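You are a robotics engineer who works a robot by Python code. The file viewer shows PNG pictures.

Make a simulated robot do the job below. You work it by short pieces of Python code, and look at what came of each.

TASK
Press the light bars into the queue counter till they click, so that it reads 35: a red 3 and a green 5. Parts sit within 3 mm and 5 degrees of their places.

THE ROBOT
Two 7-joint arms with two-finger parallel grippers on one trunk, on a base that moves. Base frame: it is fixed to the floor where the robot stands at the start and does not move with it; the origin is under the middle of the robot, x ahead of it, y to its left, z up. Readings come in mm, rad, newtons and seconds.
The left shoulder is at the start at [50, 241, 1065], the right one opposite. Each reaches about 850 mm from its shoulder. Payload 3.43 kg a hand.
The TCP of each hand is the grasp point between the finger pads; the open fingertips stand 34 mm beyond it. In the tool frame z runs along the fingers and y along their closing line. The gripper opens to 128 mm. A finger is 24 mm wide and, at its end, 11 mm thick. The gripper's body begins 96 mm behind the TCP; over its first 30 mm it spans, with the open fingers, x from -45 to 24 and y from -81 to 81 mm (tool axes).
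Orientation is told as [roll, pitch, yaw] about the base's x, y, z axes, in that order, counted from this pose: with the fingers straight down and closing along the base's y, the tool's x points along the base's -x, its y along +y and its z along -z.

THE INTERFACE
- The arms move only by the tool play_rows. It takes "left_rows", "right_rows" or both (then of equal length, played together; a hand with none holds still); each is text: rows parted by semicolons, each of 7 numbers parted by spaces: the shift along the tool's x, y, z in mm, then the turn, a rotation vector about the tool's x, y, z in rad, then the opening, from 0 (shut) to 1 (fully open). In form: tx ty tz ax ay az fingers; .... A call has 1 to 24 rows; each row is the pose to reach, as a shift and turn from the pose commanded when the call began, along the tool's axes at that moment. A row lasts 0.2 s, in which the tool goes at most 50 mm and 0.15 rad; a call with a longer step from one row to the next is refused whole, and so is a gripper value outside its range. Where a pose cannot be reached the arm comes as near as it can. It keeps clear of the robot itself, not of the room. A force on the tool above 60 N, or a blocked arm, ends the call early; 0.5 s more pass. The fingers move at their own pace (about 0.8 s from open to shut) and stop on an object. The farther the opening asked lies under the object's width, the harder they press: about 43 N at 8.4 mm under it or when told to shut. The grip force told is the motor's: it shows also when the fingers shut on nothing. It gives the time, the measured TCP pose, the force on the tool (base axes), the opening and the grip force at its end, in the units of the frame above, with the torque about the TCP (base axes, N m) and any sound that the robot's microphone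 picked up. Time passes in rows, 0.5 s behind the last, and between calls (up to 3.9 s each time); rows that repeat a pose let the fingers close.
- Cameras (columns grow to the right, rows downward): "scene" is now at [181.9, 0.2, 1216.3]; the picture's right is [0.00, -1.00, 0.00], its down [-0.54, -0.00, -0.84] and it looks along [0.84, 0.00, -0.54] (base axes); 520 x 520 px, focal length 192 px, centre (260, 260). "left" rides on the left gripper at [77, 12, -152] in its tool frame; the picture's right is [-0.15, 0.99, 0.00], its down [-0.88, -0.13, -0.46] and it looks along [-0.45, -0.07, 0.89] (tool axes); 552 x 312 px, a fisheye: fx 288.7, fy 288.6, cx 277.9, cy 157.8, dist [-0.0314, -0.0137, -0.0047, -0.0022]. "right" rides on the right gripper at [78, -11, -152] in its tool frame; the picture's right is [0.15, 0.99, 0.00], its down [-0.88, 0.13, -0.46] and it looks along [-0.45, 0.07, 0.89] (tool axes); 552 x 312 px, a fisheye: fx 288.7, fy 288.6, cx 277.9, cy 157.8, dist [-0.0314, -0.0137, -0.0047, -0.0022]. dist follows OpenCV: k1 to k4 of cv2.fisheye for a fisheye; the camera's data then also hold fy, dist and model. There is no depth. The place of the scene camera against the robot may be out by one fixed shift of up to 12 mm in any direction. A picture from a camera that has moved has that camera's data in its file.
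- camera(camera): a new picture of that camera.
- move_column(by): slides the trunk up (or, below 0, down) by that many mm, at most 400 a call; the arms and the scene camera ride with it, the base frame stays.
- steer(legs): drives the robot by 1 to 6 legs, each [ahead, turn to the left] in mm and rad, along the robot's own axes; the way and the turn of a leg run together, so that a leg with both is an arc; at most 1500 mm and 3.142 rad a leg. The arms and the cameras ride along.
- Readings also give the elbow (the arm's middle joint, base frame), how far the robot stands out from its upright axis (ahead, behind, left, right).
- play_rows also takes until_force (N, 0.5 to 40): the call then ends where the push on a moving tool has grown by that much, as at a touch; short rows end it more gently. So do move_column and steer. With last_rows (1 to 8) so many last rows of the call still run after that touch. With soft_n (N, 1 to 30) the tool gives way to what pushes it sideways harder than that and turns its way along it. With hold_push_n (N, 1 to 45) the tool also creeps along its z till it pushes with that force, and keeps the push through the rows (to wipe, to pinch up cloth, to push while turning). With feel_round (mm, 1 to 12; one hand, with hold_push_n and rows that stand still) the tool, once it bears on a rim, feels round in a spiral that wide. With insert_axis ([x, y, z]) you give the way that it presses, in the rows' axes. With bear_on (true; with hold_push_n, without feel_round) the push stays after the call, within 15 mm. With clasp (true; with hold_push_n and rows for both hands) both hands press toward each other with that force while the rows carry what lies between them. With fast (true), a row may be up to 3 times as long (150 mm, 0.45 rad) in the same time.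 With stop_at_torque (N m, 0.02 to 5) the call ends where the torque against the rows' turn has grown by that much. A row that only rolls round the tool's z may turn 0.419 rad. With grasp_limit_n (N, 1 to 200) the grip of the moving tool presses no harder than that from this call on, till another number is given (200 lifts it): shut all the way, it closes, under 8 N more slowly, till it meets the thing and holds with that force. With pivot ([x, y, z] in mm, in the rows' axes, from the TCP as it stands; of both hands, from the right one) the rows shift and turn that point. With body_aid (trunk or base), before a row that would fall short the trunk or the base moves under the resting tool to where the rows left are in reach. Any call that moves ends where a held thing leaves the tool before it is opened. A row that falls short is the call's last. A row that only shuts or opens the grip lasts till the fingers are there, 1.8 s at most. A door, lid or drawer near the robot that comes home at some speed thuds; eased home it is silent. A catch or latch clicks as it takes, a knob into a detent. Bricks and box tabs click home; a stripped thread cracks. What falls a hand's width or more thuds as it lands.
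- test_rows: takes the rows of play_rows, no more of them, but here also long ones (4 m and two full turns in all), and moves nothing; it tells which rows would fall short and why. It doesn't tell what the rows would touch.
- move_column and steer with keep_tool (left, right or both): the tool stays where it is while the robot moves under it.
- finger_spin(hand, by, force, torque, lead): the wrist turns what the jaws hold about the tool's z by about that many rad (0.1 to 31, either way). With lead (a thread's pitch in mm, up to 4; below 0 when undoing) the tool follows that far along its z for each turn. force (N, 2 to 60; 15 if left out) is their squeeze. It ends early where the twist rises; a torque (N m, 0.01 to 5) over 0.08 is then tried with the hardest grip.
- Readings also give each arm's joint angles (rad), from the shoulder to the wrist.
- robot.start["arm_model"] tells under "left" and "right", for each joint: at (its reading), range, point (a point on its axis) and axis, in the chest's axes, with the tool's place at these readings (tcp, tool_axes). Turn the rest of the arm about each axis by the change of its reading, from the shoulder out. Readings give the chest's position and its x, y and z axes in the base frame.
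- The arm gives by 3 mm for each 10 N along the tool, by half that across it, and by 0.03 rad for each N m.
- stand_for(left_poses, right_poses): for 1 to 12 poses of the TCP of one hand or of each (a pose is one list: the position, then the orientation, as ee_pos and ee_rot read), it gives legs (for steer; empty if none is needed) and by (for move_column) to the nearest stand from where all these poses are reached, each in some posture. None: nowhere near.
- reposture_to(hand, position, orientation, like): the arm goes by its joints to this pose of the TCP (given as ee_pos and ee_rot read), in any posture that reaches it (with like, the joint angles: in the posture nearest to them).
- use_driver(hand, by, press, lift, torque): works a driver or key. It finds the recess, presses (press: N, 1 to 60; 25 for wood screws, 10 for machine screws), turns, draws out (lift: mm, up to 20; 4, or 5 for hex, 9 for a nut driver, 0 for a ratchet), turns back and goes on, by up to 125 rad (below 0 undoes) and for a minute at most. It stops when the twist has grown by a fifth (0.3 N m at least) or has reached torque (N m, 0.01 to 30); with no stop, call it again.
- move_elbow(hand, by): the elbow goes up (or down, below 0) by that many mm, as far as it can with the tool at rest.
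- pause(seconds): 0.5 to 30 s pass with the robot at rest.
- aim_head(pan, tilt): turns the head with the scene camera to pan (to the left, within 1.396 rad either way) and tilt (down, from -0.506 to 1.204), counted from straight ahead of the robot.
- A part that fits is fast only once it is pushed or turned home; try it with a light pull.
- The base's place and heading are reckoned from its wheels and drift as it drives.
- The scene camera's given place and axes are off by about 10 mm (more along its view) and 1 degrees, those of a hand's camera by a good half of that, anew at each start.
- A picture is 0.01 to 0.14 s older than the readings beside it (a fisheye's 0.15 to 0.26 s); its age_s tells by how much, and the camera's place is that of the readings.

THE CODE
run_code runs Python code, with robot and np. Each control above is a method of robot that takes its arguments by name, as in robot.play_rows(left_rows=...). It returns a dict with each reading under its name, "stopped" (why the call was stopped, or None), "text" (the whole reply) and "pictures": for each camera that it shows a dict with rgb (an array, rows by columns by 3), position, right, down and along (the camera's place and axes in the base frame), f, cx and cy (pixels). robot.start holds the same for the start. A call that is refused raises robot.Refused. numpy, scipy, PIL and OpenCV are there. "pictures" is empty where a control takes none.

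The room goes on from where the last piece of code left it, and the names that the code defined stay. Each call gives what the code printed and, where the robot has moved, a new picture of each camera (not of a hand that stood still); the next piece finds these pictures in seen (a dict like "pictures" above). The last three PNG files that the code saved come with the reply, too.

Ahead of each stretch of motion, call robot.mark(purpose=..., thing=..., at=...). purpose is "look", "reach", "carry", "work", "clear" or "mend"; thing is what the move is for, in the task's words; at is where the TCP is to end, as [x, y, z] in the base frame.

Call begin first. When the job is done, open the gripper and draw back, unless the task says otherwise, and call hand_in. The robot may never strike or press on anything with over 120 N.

Request:
begin()

```text
The code runs in /workdir/runs/start0.
t: 0.0
left_ee_pos: [390.3, 203.4, 995.7]
left_ee_rot: [0.0, -0.002, 0.0]
left_ft_force: [0.3, -0.9, -0.8]
left_moment: [-0.02, 0.04, -0.02]
left_width: 127.9
left_grasp_force: 0.0
left_joint angles: [1.92, 0.838, -1.442, 1.929, -1.206, 1.843, -1.984]
left_elbow: [257.3, 457.9, 1145.0]
right_ee_pos: [351.0, -124.7, 1073.6]
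right_ee_rot: [0.004, 0.001, 0.0]
right_ft_force: [-0.8, 1.1, -0.1]
right_moment: [0.01, 0.0, -0.01]
right_width: 127.9
right_grasp_force: 0.0
right_joint angles: [1.95, 0.553, -1.194, 1.824, -1.068, 2.011, -1.693]
right_elbow: [300.3, -387.7, 1169.9]
trunk travel left (down, up): [-236.0, 165.0]
robot x, y, heading: [-4.8, -0.6, 0.001]
stands out: [436.0, 280.0, 521.0, 455.0]
chest position: [0.7, -1.0, 1065.6]
chest axes: [[1.0, 0.0, 0.0], [0.0, 1.0, 0.0], [0.0, 0.0, 1.0]]
head pan, tilt: [0.002, 0.574]
at 0 s; pictures: scene, right, left
```

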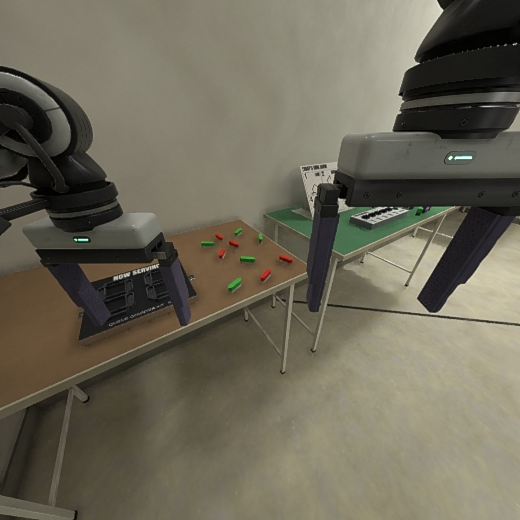

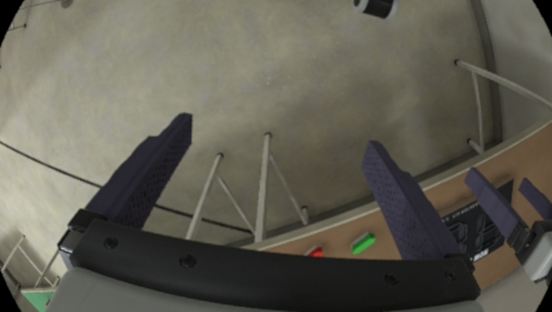

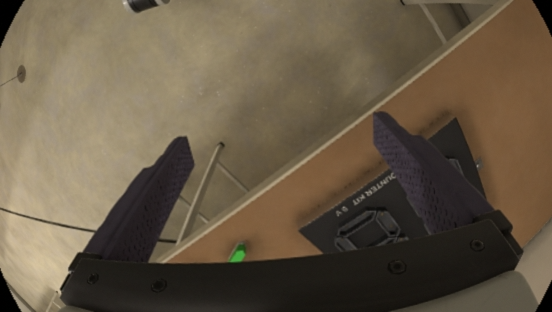

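```python
import cv2, json
from PIL import Image
S=robot.start
for k,v in S.items():
    if k not in('pictures','text'): print(k,v)
for k,p in S['pictures'].items():
    print(k,{a:b for a,b in p.items() if a!='rgb'},p['rgb'].shape)
def save(img,name,scale=1,box=None):
    if box is not None:
        img=img[box[1]:box[3],box[0]:box[2]]
    if scale!=1: img=cv2.resize(img,None,fx=scale,fy=scale,interpolation=cv2.INTER_CUBIC)
    Image.fromarray(np.ascontiguousarray(img).astype(np.uint8)).save(name)
save(S['pictures']['scene']['rgb'],'a.png',4,(50,190,330,380))
save(S['pictures']['left']['rgb'],'b.png',2)
print([m for m in dir(robot) if not m.startswith('_')])
```

```text
stopped None
t 0.0
left_ee_pos [390.3, 203.4, 995.7]
left_ee_rot [0.0, -0.002, 0.0]
left_ft_force [0.3, -0.9, -0.8]
left_moment [-0.02, 0.04, -0.02]
left_width 127.9
left_grasp_force 0.0
left_joint angles [1.92, 0.838, -1.442, 1.929, -1.206, 1.843, -1.984]
left_elbow [257.3, 457.9, 1145.0]
right_ee_pos [351.0, -124.7, 1073.6]
right_ee_rot [0.004, 0.001, 0.0]
right_ft_force [-0.8, 1.1, -0.1]
right_moment [0.01, 0.0, -0.01]
right_width 127.9
right_grasp_force 0.0
right_joint angles [1.95, 0.553, -1.194, 1.824, -1.068, 2.011, -1.693]
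right_elbow [300.3, -387.7, 1169.9]
trunk travel left (down, up) [-236.0, 165.0]
robot x, y, heading [-4.8, -0.6, 0.001]
stands out [436.0, 280.0, 521.0, 455.0]
chest position [0.7, -1.0, 1065.6]
chest axes [[1.0, 0.0, 0.0], [0.0, 1.0, 0.0], [0.0, 0.0, 1.0]]
head pan, tilt [0.002, 0.574]
arm_model {'left': {'at': [1.91969, 0.83846, -1.44147, 1.92772, -1.20602, 1.84324, -1.98514], 'range': [[-1.15192, 2.96706], [-0.40143, 2.56563], [-2.56563, 2.56563], [0.03491, 2.51327], [-2.86234, 2.86234], [-2.00713, 2.00713], [-3.00197, 3.00197]], 'point': [[50.0, 176.7, 0.0], [50.0, 241.1, 0.0], [108.4, 310.3, 21.3], [257.8, 458.4, 78.3], [311.4, 383.1, 111.1], [390.6, 203.4, 166.2], [390.7, 203.4, 111.2]], 'axis': [[0.0, -1.0, 0.0], [-0.3418, 0.0, 0.9398], [-0.6283, -0.7436, -0.2285], [0.4291, -0.0862, -0.8992], [-0.3885, 0.8811, -0.2698], [0.9149, 0.4037, 0.0011], [-0.0014, 0.0003, 1.0]], 'slides': [False, False, False, False, False, False, False], 'tcp': [390.9, 203.3, -69.8], 'tool_axes': [[-1.0, -0.0013, -0.0014], [-0.0013, 1.0, -0.0003], [0.0014, -0.0003, -1.0]]}, 'right': {'at': [1.94988, 0.55379, -1.19433, 1.82457, -1.06814, 2.00992, -1.69279], 'range': [[-1.15192, 2.96706], [-0.40143, 2.56563], [-2.56563, 2.56563], [0.03491, 2.51327], [-2.86234, 2.86234], [-2.00713, 2.00713], [-3.00197, 3.00197]], 'point': [[50.0, -176.8, 0.0], [50.0, -241.2, 0.0], [123.5, -290.1, 29.3], [301.3, -388.4, 108.0], [328.7, -308.4, 157.7], [351.1, -125.3, 244.8], [351.2, -125.2, 189.8]], 'axis': [[0.0, -1.0, 0.0], [0.3701, 0.0, -0.929], [0.7901, -0.526, 0.3148], [-0.5238, -0.3127, 0.7924], [0.1098, 0.8976, 0.4268], [-0.9926, 0.1216, -0.0002], [0.0005, 0.0018, -1.0]], 'slides': [False, False, False, False, False, False, False], 'tcp': [351.3, -124.9, 8.8], 'tool_axes': [[-1.0, -0.0002, -0.0005], [-0.0002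, 1.0, 0.0018], [0.0005, 0.0018, -1.0]]}}
scene {'position': array([1.8190e+02, 2.0000e-01, 1.2163e+03]), 'right': array([ 0.0018, -1.    ,  0.    ]), 'down': array([-0.5433, -0.001 , -0.8395]), 'along': array([ 0.8395,  0.0015, -0.5433]), 'f': 192.4, 'cx': 260.0, 'cy': 260.0, 'age_s': 0.028} (520, 520, 3)
right {'position': array([ 272.8, -135.7, 1225.6]), 'right': array([-1.469e-01,  9.892e-01,  2.000e-04]), 'down': array([0.8801, 0.1307, 0.4565]), 'along': array([ 0.4515,  0.0673, -0.8897]), 'f': 288.7, 'cx': 277.9, 'cy': 157.8, 'fy': 288.6, 'dist': array([-0.0314, -0.0137, -0.0047, -0.0022]), 'model': 'fisheye', 'age_s': 0.221} (312, 552, 3)
left {'position': array([ 314.3,  213.9, 1147.9]), 'right': array([ 0.1457,  0.9893, -0.    ]), 'down': array([ 0.8799, -0.1296,  0.4573]), 'along': array([ 0.4524, -0.0666, -0.8894]), 'f': 288.7, 'cx': 277.9, 'cy': 157.8, 'fy': 288.6, 'dist': array([-0.0314, -0.0137, -0.0047, -0.0022]), 'model': 'fisheye', 'age_s': 0.208} (312, 552, 3)
['Refused', 'start']
at 0 s; pictures: a.png, b.png
```

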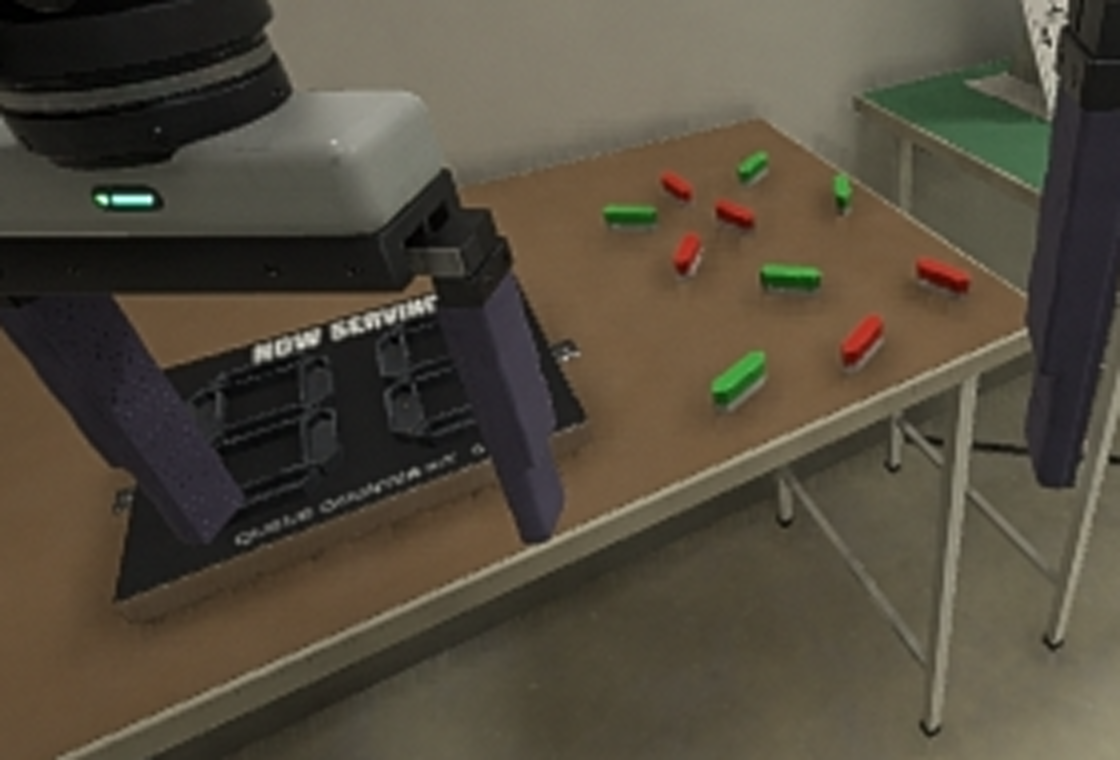

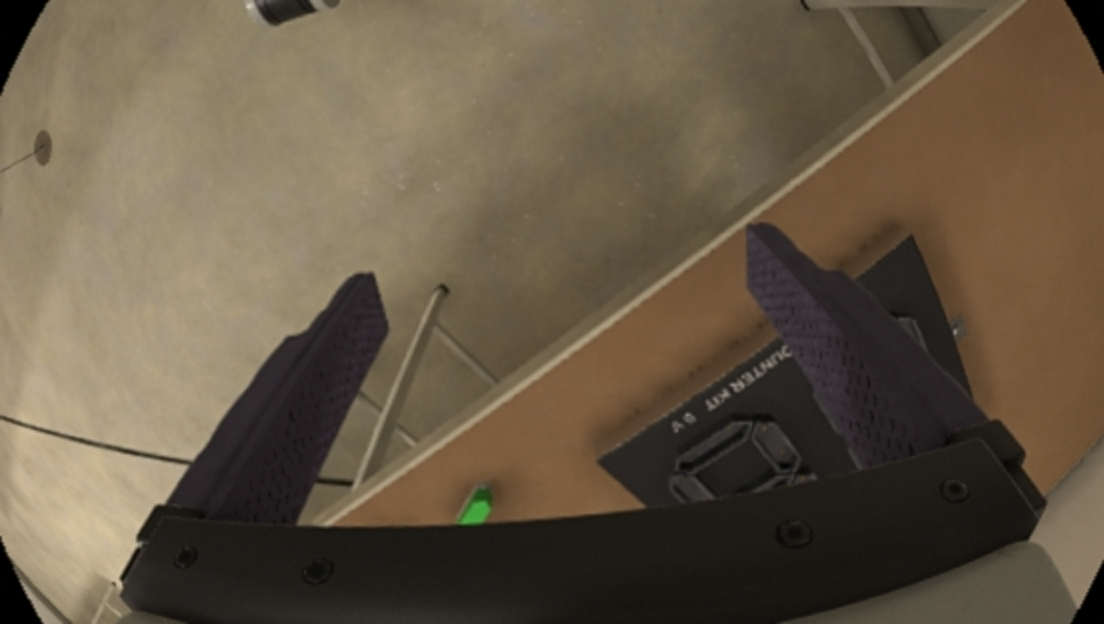

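```python
from scipy.spatial.transform import Rotation as Rot
np.set_printoptions(precision=3,suppress=True,linewidth=160)
def camR(p): return np.array([p['right'],p['down'],p['along']],float).T
def ray(p,u,v):
    if p.get('model')=='fisheye':
        K=np.array([[p['f'],0,p['cx']],[0,p['fy'],p['cy']],[0,0,1.]])
        xy=cv2.fisheye.undistortPoints(np.array([[[u,v]]],float),K,np.array(p['dist'],float))[0,0]
    else: xy=[(u-p['cx'])/p['f'],(v-p['cy'])/p['f']]
    d=camR(p)@np.array([xy[0],xy[1],1.]); return np.array(p['position'],float),d/np.linalg.norm(d)
def proj(p,X):
    X=np.asarray(X,float); c=(X-np.array(p['position']))@camR(p)
    if p.get('model')=='fisheye':
        r=np.hypot(c[...,0],c[...,1])+1e-12; th=np.arctan2(r,c[...,2]); k=p['dist']
        td=th*(1+k[0]*th**2+k[1]*th**4+k[2]*th**6+k[3]*th**8)
        return np.stack([p['cx']+p['f']*td*c[...,0]/r,p['cy']+p['fy']*td*c[...,1]/r],-1)
    return np.stack([p['cx']+p['f']*c[...,0]/c[...,2],p['cy']+p['f']*c[...,1]/c[...,2]],-1)
def onz(p,u,v,z):
    o,d=ray(p,u,v); return o+d*(z-o[2])/d[2]
def tri(*obs):
    A=np.zeros((3,3));b=np.zeros(3);rs=[ray(*o) for o in obs]
    for o,d in rs:
        M=np.eye(3)-np.outer(d,d);A+=M;b+=M@o
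    X=np.linalg.solve(A,b); return X,[round(float(np.linalg.norm(np.cross(X-o,d))),2) for o,d in rs]
P0=S['pictures']; sc=P0['scene'];lf=P0['left'];rt=P0['right']
print(tri((sc,196,295.5),(lf,299,230.5)))
print(tri((sc,78.2,340.2),(lf,456,118)))
print(tri((sc,78.2,340.2),(lf,456,118),(rt,514,179)))
print(tri((sc,234.5,284),(rt,363,243)))
for z in (750,780):
  print(z)
  for n,uv in dict(cornerFR=(308,272),backR=(240,220),frontL=(0,407),front=(150,341),backL=(0,278),g1=(234.5,284),r=(285.5,258.5),gfar=(238,232),g=(207,244)).items(): print(n,onz(sc,*uv,z))
for uv in [(283,372),(246,320),(314,351),(85,400),(273,306)]: print(onz(sc,*uv,0))
```

```text
(array([629.98 , 202.251, 794.043]), [0.96, 0.96])
(array([480.309, 473.018, 773.465]), [6.01, 6.01])
(array([456.275, 438.684, 816.482]), [11.08, 6.47, 5.0])
(array([615.805,  75.441, 851.562]), [0.23, 0.23])
750
cornerFR [ 812.91  -193.975  750.   ]
backR [1386.021  133.803  750.   ]
frontL [347.987 532.381 750.   ]
front [498.967 298.059 750.   ]
backL [ 771.479 1014.595  750.   ]
g1 [737.047  96.56  750.   ]
r [ 915.093 -113.63   750.   ]
gfar [1198.769  128.632  750.   ]
g [1052.664  273.046  750.   ]
780
cornerFR [ 772.313 -181.483  780.   ]
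backR [1308.553  125.207  780.   ]
frontL [337.301 498.143 780.   ]
front [478.568 278.896 780.   ]
backL [733.547 949.333 780.   ]
g1 [701.331  90.36  780.   ]
r [ 867.922 -106.306  780.   ]
gfar [1133.348  120.37   780.   ]
g [996.642 255.492 780.   ]
[ 798.835 -139.611    0.   ]
[1194.011  111.925    0.   ]
[ 936.026 -361.495    0.   ]
[648.255 959.546   0.   ]
[1342.151 -108.197    0.   ]
at 0 s; pictures: none, as the robot has not moved
```

```python
print(onz(lf,147,8,50),onz(rt,375,14,50))
save(rt['rgb'],'a.png',2)
save(sc['rgb'],'b.png',2)
# table edge from cameras: planes through each camera
def plane(p,pts):
    ds=np.array([ray(p,*uv)[1] for uv in pts]); n=np.linalg.svd(ds)[2][-1]; return n,n@np.array(p['position'])
for z in (760,780,800,820):
    print(z)
    for p,pts in ((sc,[(0,407),(308,272)]),(lf,[(166,262),(512,1)]),(rt,[(262,250),(550,114)])):
        a,b=[onz(p,*uv,z) for uv in pts]; d=(b-a)/np.linalg.norm(b-a); n=np.array([-d[1],d[0],0]); n*=np.sign(n[0])
        print('  ',np.arctan2(n[1],n[0]),n@a)
print(tri((sc,283,372),(lf,221,144.5),(rt,267,134)))
```

```text
[ 137.388 -283.713   50.   ] [155.332 249.556  50.   ]
760
   0.5693674517860597 570.9428784626438
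   0.5647753865965096 564.8052354375645
   0.5961768083619726 561.5408438973082
780
   0.5693674517860596 552.6377629027781
   0.5647753865965096 555.2755430039393
   0.5961768083619726 543.8434527240807
800
   0.5693674517860596 534.3326473429127
   0.5647753865965097 545.7458505703142
   0.5961768083619726 526.1460615508536
820
   0.5693674517860596 516.027531783047
   0.5647753865965095 536.216158136689
   0.5961768083619726 508.44867037762594
(array([ 787.979, -119.535,    8.144]), [19.67, 10.88, 13.34])
at 0 s; pictures: a.png, b.png
```

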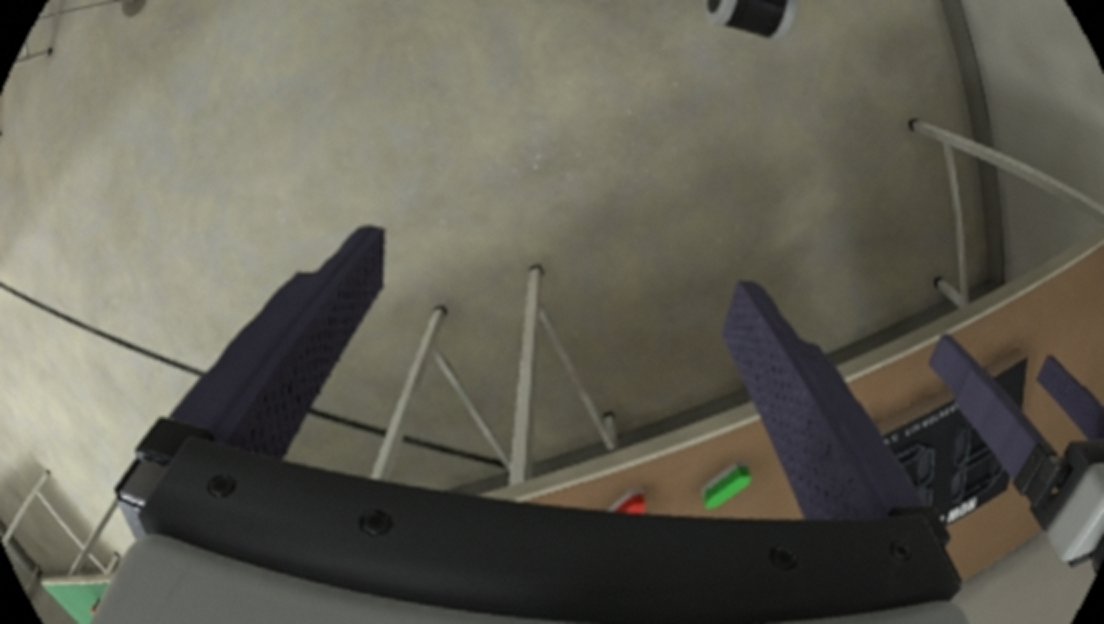

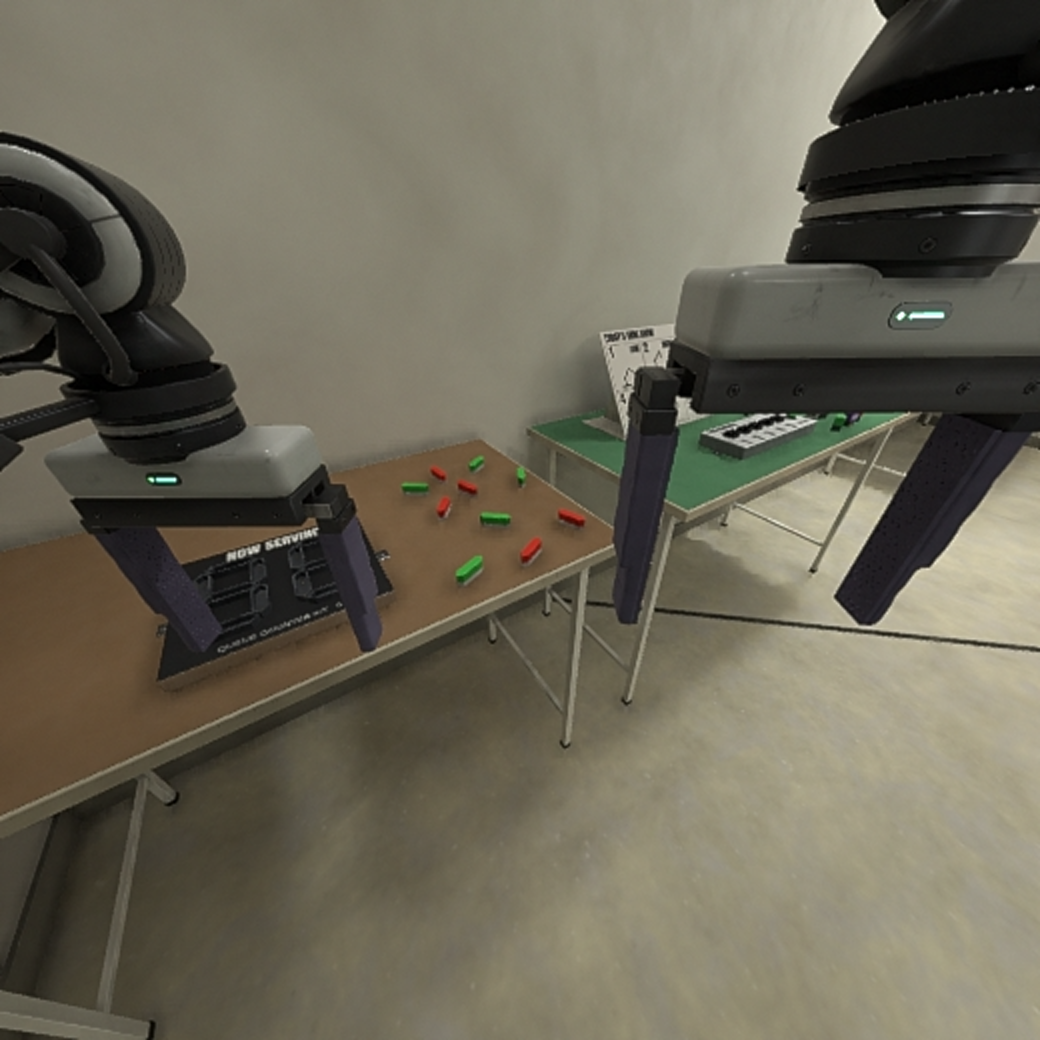

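```python
H=0.569; U=np.array([np.cos(H),np.sin(H),0]); V=np.array([-np.sin(H),np.cos(H),0])
def blobs(img,minpx=8):
    a=img.astype(int); R,G,B=a[...,0],a[...,1],a[...,2]; out=[]
    for c,m in (('r',(R>70)&(R>2.2*G)&(R>2.2*B)),('g',(G>60)&(G>1.7*R)&(G>1.9*B))):
        n,lab,st,cen=cv2.connectedComponentsWithStats(m.astype(np.uint8))
        for i in range(1,n):
            if st[i,4]>=minpx: out.append((c,cen[i],st[i,4],lab==i))
    return out
poses=[]
for c,cen,ar,m in blobs(sc['rgb']):
    if cen[0]>300: continue
    X=onz(sc,*cen,795); print(c,cen,ar,X,round(X@U),round(X@V)); poses.append([X[0],X[1],825,0,0,H])
for u,v in ((700,90),(820,90)):
    X=u*U+v*V; poses.append([X[0],X[1],840,0,0,H])
poses=[[float(x) for x in p] for p in poses]
print(robot.stand_for(right_poses=poses[-12:]))
```

```text
r [218.769 236.385] 26 [1048.693  206.822  795.   ] 995 -391
r [232.806 243.   ] 36 [978.701 128.561 795.   ] 894 -419
r [221.257 252.771] 35 [889.514 167.238 795.   ] 839 -338
r [285.    258.167] 54 [ 846.874 -100.877  795.   ] 659 -541
r [264.887 274.581] 62 [736.099 -16.444 795.   ] 611 -410
g [237.632 231.474] 19 [1107.166  118.803  795.   ] 997 -496
g [260. 237.] 9 [1042.153    1.74   795.   ] 879 -560
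g [207.586 243.897] 29 [969.647 244.237 795.   ] 948 -317
g [247.31  258.643] 42 [842.972  53.093 795.   ] 739 -409
g [234.083 284.431] 72 [681.232  88.411 795.   ] 622 -293
{'stopped': None, 'text': 'legs: None\nby: None', 'legs': None, 'by': None, 'pictures': {}}
at 0 s; pictures: scene
```

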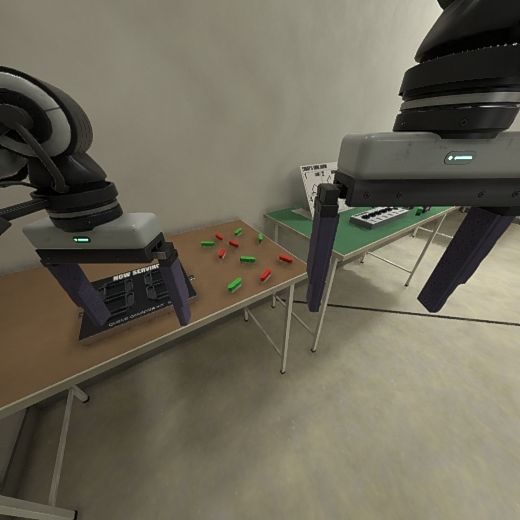

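```python
def endpose(legs,x=-4.8,y=-.6,h=0.001):
    for a,t in legs:
        if abs(t)<1e-6: x+=a*np.cos(h);y+=a*np.sin(h)
        else:
            R=a/t; x+=R*(np.sin(h+t)-np.sin(h)); y+=-R*(np.cos(h+t)-np.cos(h)); h+=t
    return np.array([x,y,0])@U,np.array([x,y,0])@V,h
for nm,ps in dict(bars=poses[:10],far=[poses[0],poses[5]],board=poses[10:],farboard=[poses[0],poses[5]]+poses[10:],near=[poses[i] for i in (3,4,9,10,11)]).items():
    r=robot.stand_for(right_poses=ps); print(nm,r['text'].replace('\n',' '), endpose(r['legs']) if r['legs'] is not None else None)
AM=S['arm_model']
def fk(hand,q,allpts=False):
    m=AM[hand]; R=np.eye(3); t=np.zeros(3); pts=[]
    for i in range(7):
        p=np.array(m['point'][i]); a=np.array(m['axis'][i]); a=a/np.linalg.norm(a)
        pts.append(R@p+t)
        Ri=Rot.from_rotvec(a*(q[i]-m['at'][i])).as_matrix()
        t=R@(p-Ri@p)+t; R=R@Ri
    P=R@np.array(m['tcp'])+t; A=R@np.array(m['tool_axes']).T
    return (P,A,pts) if allpts else (P,A)
pp=np.array(AM['right']['point']); print(np.linalg.norm(pp[3]-pp[1]),np.linalg.norm(pp[5]-pp[3]))
for e in (0.035,0.2,0.4,0.6,2.51):
    q=list(AM['right']['at']); q[3]=e; P,A,pts=fk('right',q,True); print(e,np.linalg.norm(pts[5]-pts[1]))
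```

```text
bars legs: [[0.0, -0.197], [382.4, 0.0], [0.0, 1.768]] by: -200.0 (np.float64(271.48962666328936), np.float64(-262.745420947548), 1.572)
far legs: [[375.0, 0.0], [0.0, 1.571]] by: 0.0 (np.float64(311.7499712065956), np.float64(-199.64946093781887), 1.5719999999999998)
board legs: [[0.0, 0.927], [375.0, 0.0], [0.0, -0.403]] by: 0.0 (np.float64(346.7262493935779), np.float64(133.83253747945645), 0.525)
farboard legs: [[375.0, 0.0], [0.0, 1.571]] by: 0.0 (np.float64(311.7499712065956), np.float64(-199.64946093781887), 1.5719999999999998)
near legs: [[0.0, 0.927], [375.0, 0.0], [0.0, -0.403]] by: 0.0 (np.float64(346.7262493935779), np.float64(133.83253747945645), 0.525)
310.6179808060055 300.69235108329576
0.035 610.6065540065492
0.2 610.946557691719
0.4 605.7903674047645
0.6 594.5829791482886
2.51 227.66713338720015
at 0 s; pictures: scene
```

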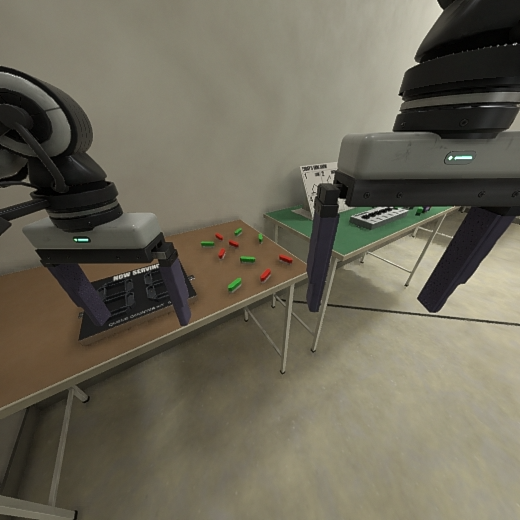

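```python
T=np.array([[p[0]*U[0]+p[1]*U[1],p[0]*V[0]+p[1]*V[1]] for p in poses[:10]]+[[690,55],[800,55],[690,-130]])
for d in (0,.3,.5,.7):
  for u0 in (300,340,380):
    for v0 in (-50,-100,-150):
        sh=np.array([u0+50*np.cos(d)+241*np.sin(d),v0+50*np.sin(d)-241*np.cos(d)])
        lh=np.array([u0+390*np.cos(d)-203*np.sin(d),v0+390*np.sin(d)+203*np.cos(d)])
        print(d,u0,v0,sh.round(),np.linalg.norm(T-sh,axis=1).round(),lh.round())
robot.mark(purpose='look',thing='queue counter and light bars',at=S['right_ee_pos'])
r=robot.aim_head(pan=-0.6,tilt=1.0)
print(r['text'])
```

```text
0 300 -50 [ 350. -291.] [653. 559. 492. 398. 287. 679. 593. 599. 406. 272. 485. 568. 376.] [690. 153.]
0 300 -100 [ 350. -341.] [647. 549. 489. 368. 270. 665. 572. 599. 395. 276. 522. 599. 400.] [690. 103.]
0 300 -150 [ 350. -391.] [645. 544. 492. 344. 262. 655. 555. 603. 389. 289. 561. 634. 429.] [690.  53.]
0 340 -50 [ 390. -291.] [613. 520. 452. 367. 251. 641. 558. 559. 368. 232. 458. 536. 340.] [730. 153.]
0 340 -100 [ 390. -341.] [607. 510. 449. 335. 232. 626. 536. 559. 355. 237. 497. 570. 367.] [730. 103.]
0 340 -150 [ 390. -391.] [605. 505. 453. 308. 222. 616. 517. 563. 349. 252. 538. 606. 398.] [730.  53.]
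0 380 -50 [ 430. -291.] [574. 481. 412. 339. 217. 603. 523. 519. 331. 192. 433. 507. 306.] [770. 153.]
0 380 -100 [ 430. -341.] [567. 470. 409. 304. 194. 588. 499. 519. 316. 198. 474. 542. 335.] [770. 103.]
0 380 -150 [ 430. -391.] [565. 465. 413. 274. 182. 576. 480. 524. 309. 215. 516. 579. 368.] [770.  53.]
0.3 300 -50 [ 419. -265.] [589. 499. 427. 366. 241. 622. 546. 532. 351. 204. 420. 498. 303.] [613. 259.]
0.3 300 -100 [ 419. -315.] [581. 486. 421. 330. 214. 605. 521. 529. 333. 204. 459. 531. 328.] [613. 209.]
0.3 300 -150 [ 419. -365.] [576. 478. 421. 298. 197. 592. 499. 532. 323. 215. 500. 567. 359.] [613. 159.]
0.3 340 -50 [ 459. -265.] [550. 461. 387. 341. 210. 585. 513. 492. 315. 165. 395. 468. 268.] [653. 259.]
0.3 340 -100 [ 459. -315.] [541. 447. 381. 302. 179. 567. 486. 489. 295. 164. 437. 504. 296.] [653. 209.]
0.3 340 -150 [ 459. -365.] [537. 438. 381. 266. 159. 553. 463. 492. 283. 178. 480. 541. 330.] [653. 159.]
0.3 380 -50 [ 499. -265.] [511. 424. 348. 319. 183. 549. 481. 452. 280. 126. 373. 440. 234.] [693. 259.]
0.3 380 -100 [ 499. -315.] [502. 408. 341. 277. 147. 530. 452. 449. 258. 125. 417. 477. 266.] [693. 209.]
0.3 380 -150 [ 499. -365.] [497. 398. 342. 238. 121. 515. 427. 452. 244. 143. 462. 517. 303.] [693. 159.]
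0.5 300 -50 [ 459. -238.] [557. 471. 393. 363. 230. 596. 529. 495. 328. 171. 372. 449. 254.] [545. 315.]
0.5 300 -100 [ 459. -288.] [545. 454. 383. 323. 195. 576. 500. 490. 305. 162. 413. 483. 279.] [545. 265.]
0.5 300 -150 [ 459. -338.] [538. 442. 380. 285. 168. 560. 475. 489. 288. 168. 455. 520. 310.] [545. 215.]
0.5 340 -50 [ 499. -238.] [519. 434. 355. 343. 206. 561. 498. 456. 295. 134. 349. 419. 219.] [585. 315.]
0.5 340 -100 [ 499. -288.] [506. 416. 344. 300. 166. 539. 467. 450. 269. 122. 392. 456. 247.] [585. 265.]
0.5 340 -150 [ 499. -338.] [498. 403. 340. 259. 134. 522. 440. 450. 250. 130. 436. 494. 282.] [585. 215.]
0.5 380 -50 [ 539. -238.] [481. 398. 317. 326. 187. 526. 468. 417. 263.  99. 329. 392. 185.] [625. 315.]
0.5 380 -100 [ 539. -288.] [467. 378. 304. 281. 142. 503. 435. 410. 234.  82. 374. 430. 218.] [625. 265.]
0.5 380 -150 [ 539. -338.] [459. 364. 300. 236. 102. 484. 406. 410. 212.  94. 420. 471. 256.] [625. 215.]
0.7 300 -50 [ 493. -202.] [536. 455. 372. 377. 239. 583. 526. 469. 321. 157. 324. 400. 209.] [468. 357.]
0.7 300 -100 [ 493. -252.] [520. 434. 357. 333. 197. 559. 493. 460. 291. 134. 365. 434. 231.] [468. 307.]
0.7 300 -150 [ 493. -302.] [509. 417. 348. 291. 160. 539. 464. 455. 268. 128. 408. 471. 261.] [468. 257.]
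0.7 340 -50 [ 533. -202.] [498. 421. 335. 362. 222. 549. 497. 430. 292. 126. 301. 370. 172.] [508. 357.]
0.7 340 -100 [ 533. -252.] [482. 397. 318. 315. 176. 524. 463. 420. 259.  97. 345. 407. 199.] [508. 307.]
0.7 340 -150 [ 533. -302.] [470. 379. 308. 270. 133. 502. 431. 415. 232.  89. 390. 446. 233.] [508. 257.]
0.7 380 -50 [ 573. -202.] [462. 387. 299. 350. 212. 516. 470. 392. 265. 102. 282. 343. 137.] [548. 357.]
0.7 380 -100 [ 573. -252.] [444. 361. 280. 302. 163. 489. 434. 380. 228.  63. 328. 382. 169.] [548. 307.]
0.7 380 -150 [ 573. -302.] [431. 341. 268. 254. 115. 466. 400. 375. 197.  49. 376. 423. 208.] [548. 257.]
t: 1.4
left_ee_pos: [390.3, 203.4, 995.7]
left_ee_rot: [0.0, -0.002, 0.0]
left_ft_force: [-0.6, -0.9, 0.5]
left_moment: [0.02, 0.04, 0.01]
left_width: 127.9
left_grasp_force: 0.0
left_joint angles: [1.92, 0.838, -1.442, 1.929, -1.206, 1.843, -1.984]
left_elbow: [257.3, 457.9, 1145.0]
right_ee_pos: [351.0, -124.7, 1073.6]
right_ee_rot: [0.004, 0.001, 0.0]
right_ft_force: [0.7, -0.5, 0.2]
right_moment: [0.0, -0.01, -0.02]
right_width: 127.9
right_grasp_force: 0.0
right_joint angles: [1.95, 0.553, -1.194, 1.824, -1.068, 2.011, -1.693]
right_elbow: [300.3, -387.7, 1169.9]
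trunk travel left (down, up): [-236.0, 165.0]
robot x, y, heading: [-4.8, -0.6, 0.001]
stands out: [436.0, 280.0, 521.0, 455.0]
chest position: [0.7, -1.0, 1065.6]
chest axes: [[1.0, 0.0, 0.0], [0.0, 1.0, 0.0], [0.0, 0.0, 1.0]]
head pan, tilt: [-0.599, 1.002]
at 1 s; pictures: scene
```

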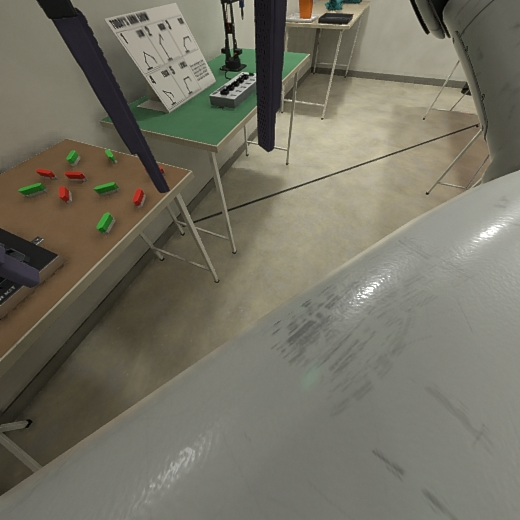

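```python
s1=seen['scene']; print({a:b for a,b in s1.items() if a!='rgb'})
for uv in [(0,495),(130,405),(260,318),(400,228),(450,198),(500,176)]:
    o,d=ray(s1,*uv); print(uv,d,np.degrees(np.arctan2(-d[2],d[0])),onz(s1,*uv,1130),onz(s1,*uv,780))
for p in (lf,rt):
  for uv in [(100,0),(278,0),(450,0)]: print(onz(p,*uv,780),onz(p,*uv,200))
print(tri((s1,106,220),(sc,234.1,284.4),(rt,364,244)))
for x in (600,700,800,900,1000):
    X=x*U+0*V
    r=robot.stand_for(right_poses=[[float((X-241*V)[0]),float((X-241*V)[1]),825,0,0,H-1.5]],left_poses=[[float((X+241*V)[0]),float((X+241*V)[1]),825,0,0,H+1.5]]); print(x,r['text'].replace('\n',' '), endpose(r['legs']) if r['legs'] is not None else None)
```

```text
{'position': array([ 139.6,  -47.5, 1173.8]), 'right': array([-0.564, -0.826,  0.   ]), 'down': array([-0.695,  0.475, -0.539]), 'along': array([ 0.445, -0.304, -0.842]), 'f': 192.4, 'cx': 260.0, 'cy': 260.0, 'age_s': 0.023}
(0, 495) [ 0.173  0.67  -0.722] 76.55925169608116 [ 150.068   -6.896 1130.   ] [233.712 317.569 780.   ]
(130, 405) [ 0.213  0.43  -0.878] 76.37305101261323 [ 150.218  -26.052 1130.   ] [235.066 145.338 780.   ]
(260, 318) [ 0.226 -0.154 -0.962] 76.7895548577141 [ 149.882  -54.528 1130.   ] [ 232.041 -110.691  780.   ]
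(400, 228) [ 0.121 -0.789 -0.603] 78.68778372573834 [ 148.362 -104.801 1130.   ] [ 218.376 -562.685  780.   ]
(450, 198) [ 0.078 -0.883 -0.463] 80.46221226169276 [ 146.959 -130.935 1130.   ] [ 205.767 -797.656  780.   ]
(500, 176) [ 0.027 -0.93  -0.366] 85.74378339200915 [ 142.86  -158.841 1130.   ] [  168.907 -1048.549   780.   ]
[213.497 -28.148 780.   ] [  54.579 -409.741  200.   ]
[285.88  218.221 780.   ] [241.076 225.032 200.   ]
[288.791 463.382 780.   ] [248.576 856.694 200.   ]
[ 240.402 -451.697  780.   ] [ 198.232 -863.005  200.   ]
[ 237.94  -140.632  780.   ] [ 192.565 -147.051  200.   ]
[155.326 144.74  780.   ] [  2.421 509.766 200.   ]
(array([622.18 ,  76.97 , 842.342]), [7.95, 2.3, 5.8])
600 legs: [[0.0, 0.321], [237.2, 0.0], [0.0, -0.321]] by: 0.0 (np.float64(225.63405778627947), np.float64(-55.9137507082155), 0.0010000000000000009)
700 legs: [[0.0, 0.983], [270.4, 0.0], [0.0, -0.721]] by: 0.0 (np.float64(243.0804662412796), np.float64(111.10328447937009), 0.263)
800 legs: [[0.0, 0.464], [335.4, 0.0], [0.0, -0.202]] by: 0.0 (np.float64(329.2208042675548), np.float64(-32.73802679599606), 0.263)
900 legs: [[0.0, 0.644], [375.0, 0.0], [0.0, -0.12]] by: 0.0 (np.float64(369.550534363177), np.float64(30.55329922552386), 0.525)
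1000 legs: [[0.0, 0.38], [403.9, 0.0], [0.0, 0.143]] by: 100.0 (np.float64(392.41629059429516), np.float64(-73.40596532546157), 0.524)
at 1 s; pictures: scene
```

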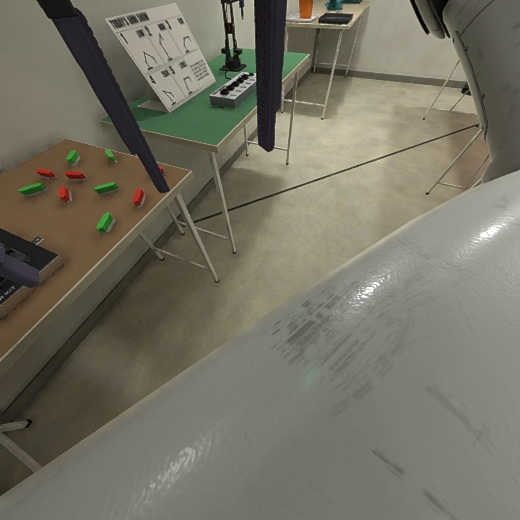

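```python
def uv_(X): return np.array([X@U,X@V,X[2]]).round(1)
for uv in [(28,412),(12,465)]: print(uv_(onz(sc,*uv,0)))
for uv in [(470,2),(482,60),(491,135),(420,180),(457,62),(470,142),(267,134),(305,208)]: print(uv,uv_(onz(rt,*uv,0)))
for uv in [(462,28),(448,5),(402,3)]: print(uv,uv_(onz(lf,*uv,0)))
```

```text
[1155.3  705.2    0. ]
[925.1 703.4   0. ]
(470, 2) [331.8 694.3   0. ]
(482, 60) [644. 674.   0.]
(491, 135) [1101.8  673.3    0. ]
(420, 180) [1176.3  139.4    0. ]
(457, 62) [608.4 497.2   0. ]
(470, 142) [1079.5  501.9    0. ]
(267, 134) [ 598.  -513.7    0. ]
(305, 208) [1063.8 -509.6    0. ]
(462, 28) [873.2 688.7   0. ]
(448, 5) [745.6 682.9   0. ]
(402, 3) [620.2 476.3   0. ]
at 1 s; pictures: none, as the robot has not moved
```

```python
def brief(r,hand='right'):
    print('t',r.get('t'),'stopped',r['stopped'])
    for k in (hand+'_ee_pos',hand+'_ee_rot',hand+'_ft_force',hand+'_moment',hand+'_width',hand+'_grasp_force',hand+'_joint angles',hand+'_elbow','chest position'):
        if k in r: print('  ',k,r[k])
robot.mark(purpose='reach',thing='light bars on the table',at=[600,200,1074])
r=robot.steer(legs=[[235,0],[50,0.868]])
print(r['text'])
```

```text
t: 5.7
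left_ee_pos: [374.9, 448.7, 993.4]
left_ee_rot: [0.0, 0.001, 0.872]
left_ft_force: [0.4, -0.4, 0.1]
left_moment: [-0.01, 0.01, -0.01]
left_width: 127.9
left_grasp_force: 0.0
left_joint angles: [1.918, 0.838, -1.44, 1.927, -1.206, 1.843, -1.984]
left_elbow: [92.3, 510.1, 1143.0]
right_ee_pos: [598.9, 205.9, 1073.7]
right_ee_rot: [0.002, -0.001, 0.869]
right_ft_force: [0.1, -0.2, 0.1]
right_moment: [-0.03, 0.02, 0.02]
right_width: 127.9
right_grasp_force: 0.1
right_joint angles: [1.95, 0.553, -1.194, 1.824, -1.07, 2.011, -1.693]
right_elbow: [768.6, -1.3, 1172.1]
trunk travel left (down, up): [-236.0, 165.0]
robot x, y, heading: [274.2, 14.9, 0.869]
stands out: [436.0, 280.0, 521.0, 455.0]
chest position: [277.2, 18.3, 1066.0]
chest axes: [[0.6462, 0.7631, 0.0], [-0.7631, 0.6462, -0.0001], [0.0, 0.0001, 1.0]]
head pan, tilt: [-0.6, 1.002]
at 6 s; pictures: scene, right, left
```

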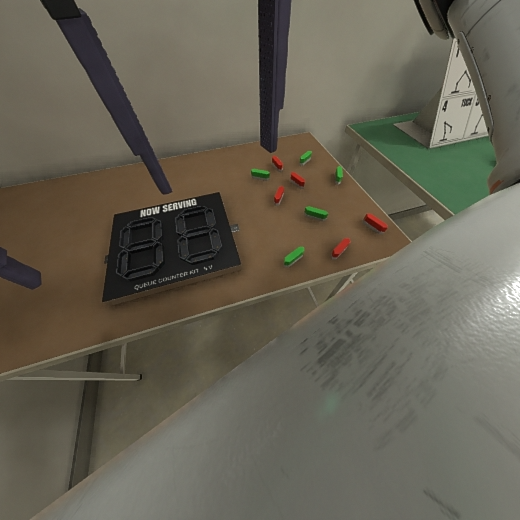

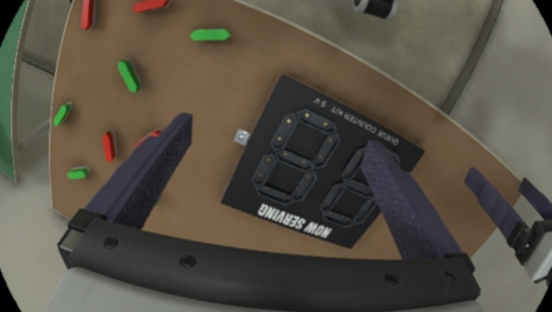

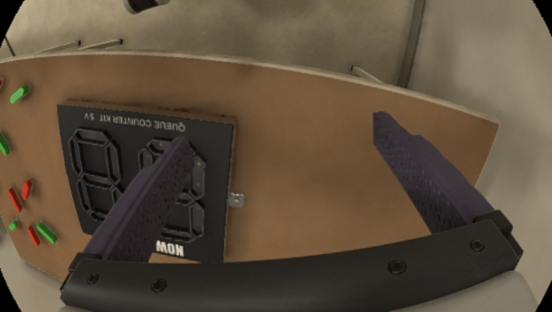

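```python
P1=dict(seen); R1=r
save(P1['scene']['rgb'],'a.png',4,(90,130,420,320))
save(P1['right']['rgb'],'b.png',3,(40,0,450,260))
save(P1['left']['rgb'],'c.png',4,(0,60,270,280))
for k in P1:
    print(k)
    for c,cen,ar,m in blobs(P1[k]['rgb']): print('  ',c,cen,ar)
```

```text
scene
   r [276.676 161.521] 71
   r [297.283 178.163] 92
   r [278.562 194.079] 89
   r [375.686 221.962] 185
   r [340.432 247.123] 146
   g [305.421 156.386] 57
   g [338.754 173.492] 65
   g [259.879 173.011] 91
   g [315.523 211.279] 111
   g [293.48  255.428] 152
right
   r [87.736 14.753] 227
   r [149.185   4.906] 287
   r [155.5 133. ] 26
   r [108.436 146.37 ] 257
   g [210.167  34.589] 348
   g [128.512  75.735] 324
   g [ 61.    114.373] 150
   g [ 77.588 173.206] 131
left
   r [ 26.098 189.114] 132
   r [ 14.709 199.816] 141
   r [ 33.386 235.675] 114
   g [24.379 89.448] 29
   g [14.389 97.389] 18
   g [  3.2   145.282] 85
   g [ 13.172 224.931] 29
   g [ 46.078 232.258] 128
at 6 s; pictures: a.png, b.png, c.png
```

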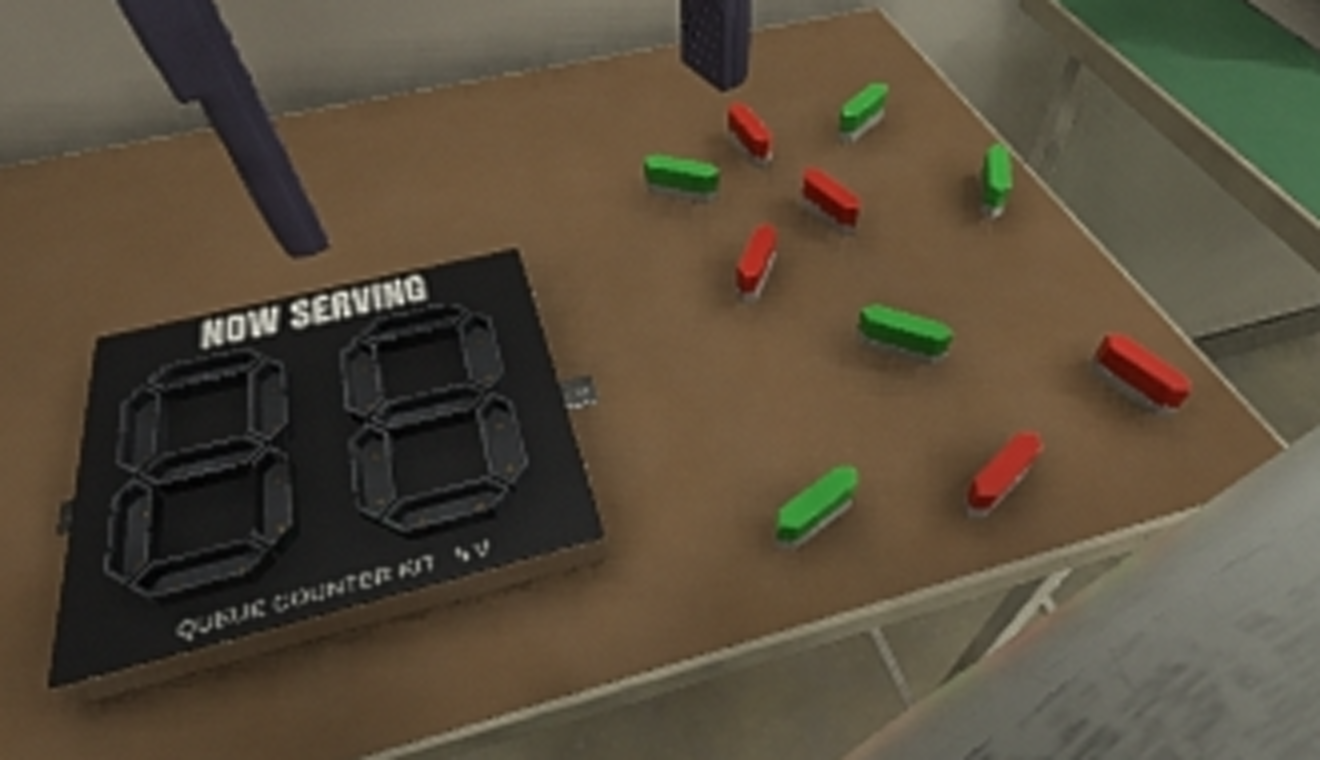

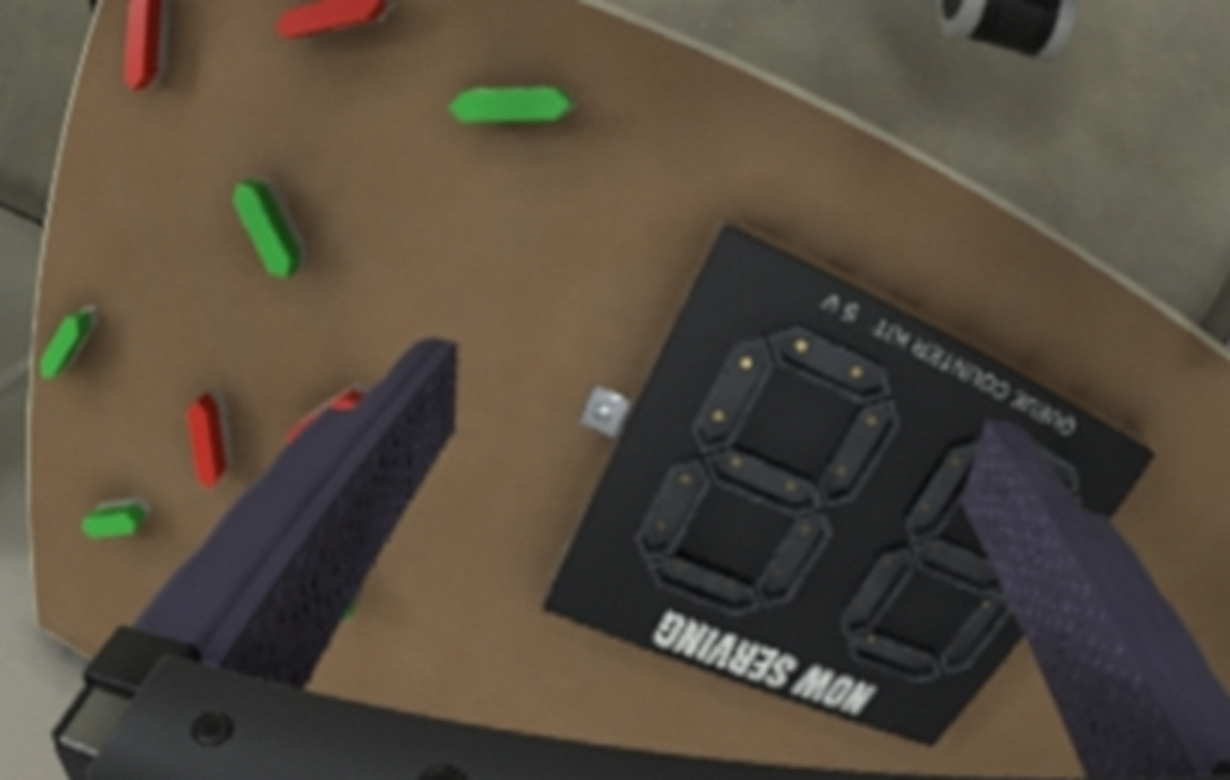

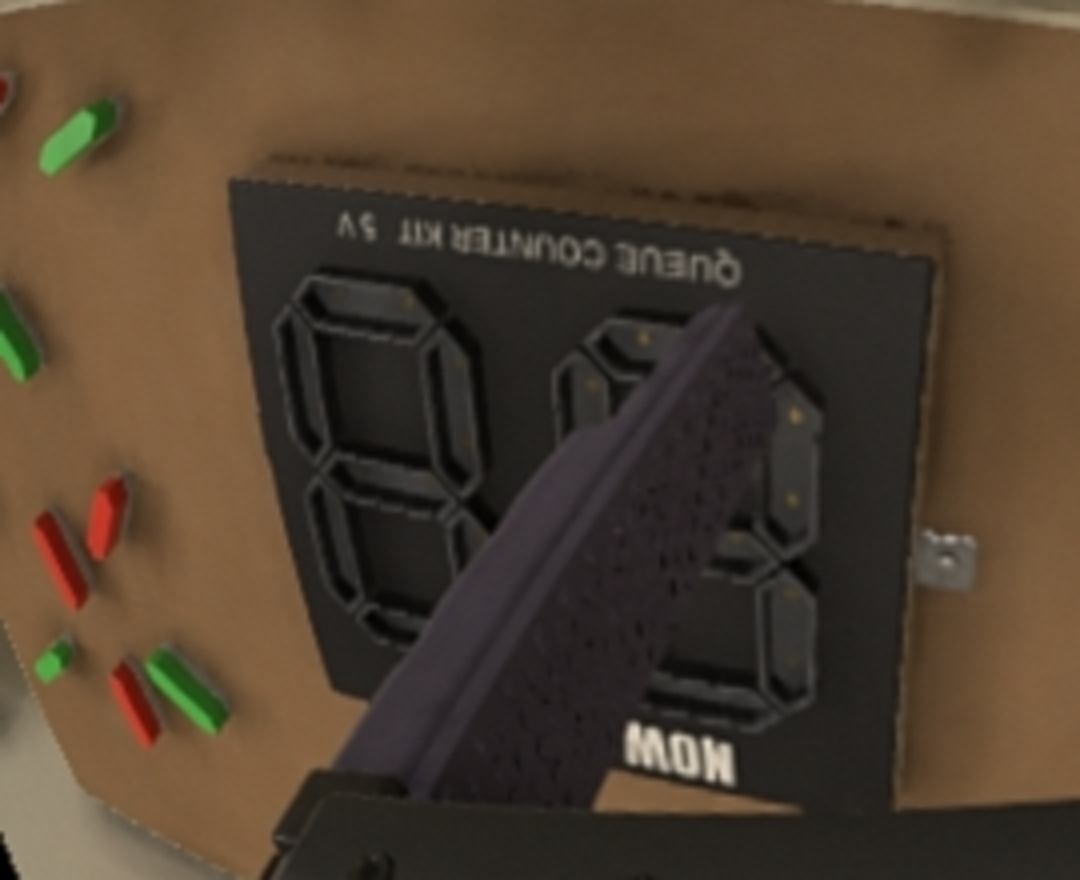

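```python
def cp(X,Y,x0,y0,s): return (x0+(X+.5)/s-.5,y0+(Y+.5)/s-.5)
a=lambda X,Y:(P1['scene'],*cp(X,Y,90,130,4)); b=lambda X,Y:(P1['right'],*cp(X,Y,40,0,3)); c=lambda X,Y:(P1['left'],*cp(X,Y,0,60,4))
obs=dict(FR=[a(603,538),b(727,224),c(229,179)],FL=[a(49,687),b(1154,454),c(934,263)],BR=[a(517,249),b(544,607),c(333,689)],BL=[a(97,338),b(933,745)],
 g1=[a(817,498),b(511,104),c(72,138)],g2=[a(905,325),b(264,228)],gfar=[a(863,104),b(108,525),c(50,664)],rmid=[a(831,192),b(203,440),c(56,560)])
for k,o in obs.items():
    X,e=tri(*o); print(k,X,uv_(X),e, uv_(tri(*o[1:])[0]) if len(o)==3 else '')
```

```text
FR [594.079 199.036 822.92 ] [ 607.7 -152.4  822.9] [8.36, 7.91, 2.21] [ 606.5 -145.7  827.6]
FL [447.369 437.862 812.533] [612.8 127.8 812.5] [7.57, 6.91, 0.88] [610.5 129.8 820.7]
BR [799.846 330.923 825.846] [ 852.1 -152.2  825.8] [8.58, 6.95, 2.77] [ 847.4 -145.6  830.9]
BL [648.176 547.354 833.168] [841.  111.9 833.2] [6.16, 6.16] 
g1 [646.328  93.719 823.619] [ 595.  -269.3  823.6] [9.64, 8.43, 4.21] [ 593.9 -261.5  825.9]
g2 [780.169  65.318 840.936] [ 692.4 -365.3  840.9] [8.49, 8.49] 
gfar [1028.771  125.392  831.894] [ 934.2 -448.7  831.9] [9.59, 8.01, 1.8] [ 927.  -436.2  836.8]
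rmid [909.375 130.468 829.81 ] [ 836.4 -380.1  829.8] [9.52, 7.36, 2.76] [ 832.2 -370.8  832.5]
at 6 s; pictures: none, as the robot has not moved
```

```python
from scipy.optimize import least_squares
def adj(p,x):
    q=dict(p); R=camR(p); u_,_,vt=np.linalg.svd(R); R=u_@vt
    q['position']=np.array(p['position'])+R@x[:3]; R=R@Rot.from_rotvec(x[3:6]).as_matrix()
    q['right'],q['down'],q['along']=R.T; return q
names=['scene','right','left']; keys=list(obs)
def nm(p): return [n for n in names if P1[n] is p][0]
def res(x):
    cams={n:adj(P1[n],x[6*i:6*i+6]) for i,n in enumerate(names)}; out=[]
    X=x[18:].reshape(-1,3)
    for j,k in enumerate(keys):
        for p,u,v in obs[k]: out+=list((proj(cams[nm(p)],X[j])-[u,v])/(0.4 if j<4 else 1.))
    for i,s in enumerate((1,.55,.55)): out+=list(x[6*i:6*i+3]/(7*s))+list(x[6*i+3:6*i+6]/(0.012*s))
    out+=list((X[1:4,2]-X[0,2])/.2)+list((X[5:,2]-X[4,2])/.5)
    return np.array(out)
x0=np.r_[np.zeros(18),np.ravel([tri(*obs[k])[0] for k in keys])]
s=least_squares(res,x0,x_scale='jac'); print(s.cost); print(s.x[:18].reshape(3,6)); X=s.x[18:].reshape(-1,3)
for k,x in zip(keys,X): print(k,x,uv_(x))
C1={n:adj(P1[n],s.x[6*i:6*i+6]) for i,n in enumerate(names)}; ADJ={n:s.x[6*i:6*i+6].copy() for i,n in enumerate(names)}
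def topview(p,z,u0,u1,v0,v1,s=2):
    us=np.arange(u1,u0,-1/s); vs=np.arange(v1,v0,-1/s)
    G=us[:,None,None]*U+vs[None,:,None]*V+np.array([0,0,z]); m=proj(p,G).astype(np.float32)
    return cv2.remap(p['rgb'],m[...,0],m[...,1],cv2.INTER_CUBIC)
save(topview(C1['scene'],X[4,2],480,1000,-560,160,1.6),'a.png')
save(topview(C1['right'],X[0,2],590,870,-170,150,3.5),'b.png')
print(R1['right_ee_pos'],P1['right']['position'])
```

```text
7.069475275017236
[[-8.438  0.595 -1.713 -0.01  -0.012  0.011]
 [-0.077 -1.548 -5.483 -0.001 -0.002 -0.   ]
 [-1.285  0.565  5.365  0.005  0.004 -0.005]]
FR [590.877 203.957 821.487] [ 607.7 -146.5  821.5]
FL [442.824 437.782 821.48 ] [608.9 130.2 821.5]
BR [799.242 336.609 821.49 ] [ 854.7 -147.1  821.5]
BL [650.066 568.993 821.495] [854.2 129.1 821.5]
g1 [644.857  97.56  819.322] [ 595.8 -265.3  819.3]
g2 [792.285  65.894 819.332] [ 703.  -371.4  819.3]
gfar [1041.369  128.158  819.324] [ 946.3 -453.1  819.3]
rmid [916.555 133.339 819.329] [ 844.  -381.5  819.3]
[598.9, 205.9, 1073.7] [ 557.9  139.6 1226.3]
at 6 s; pictures: a.png, b.png
```

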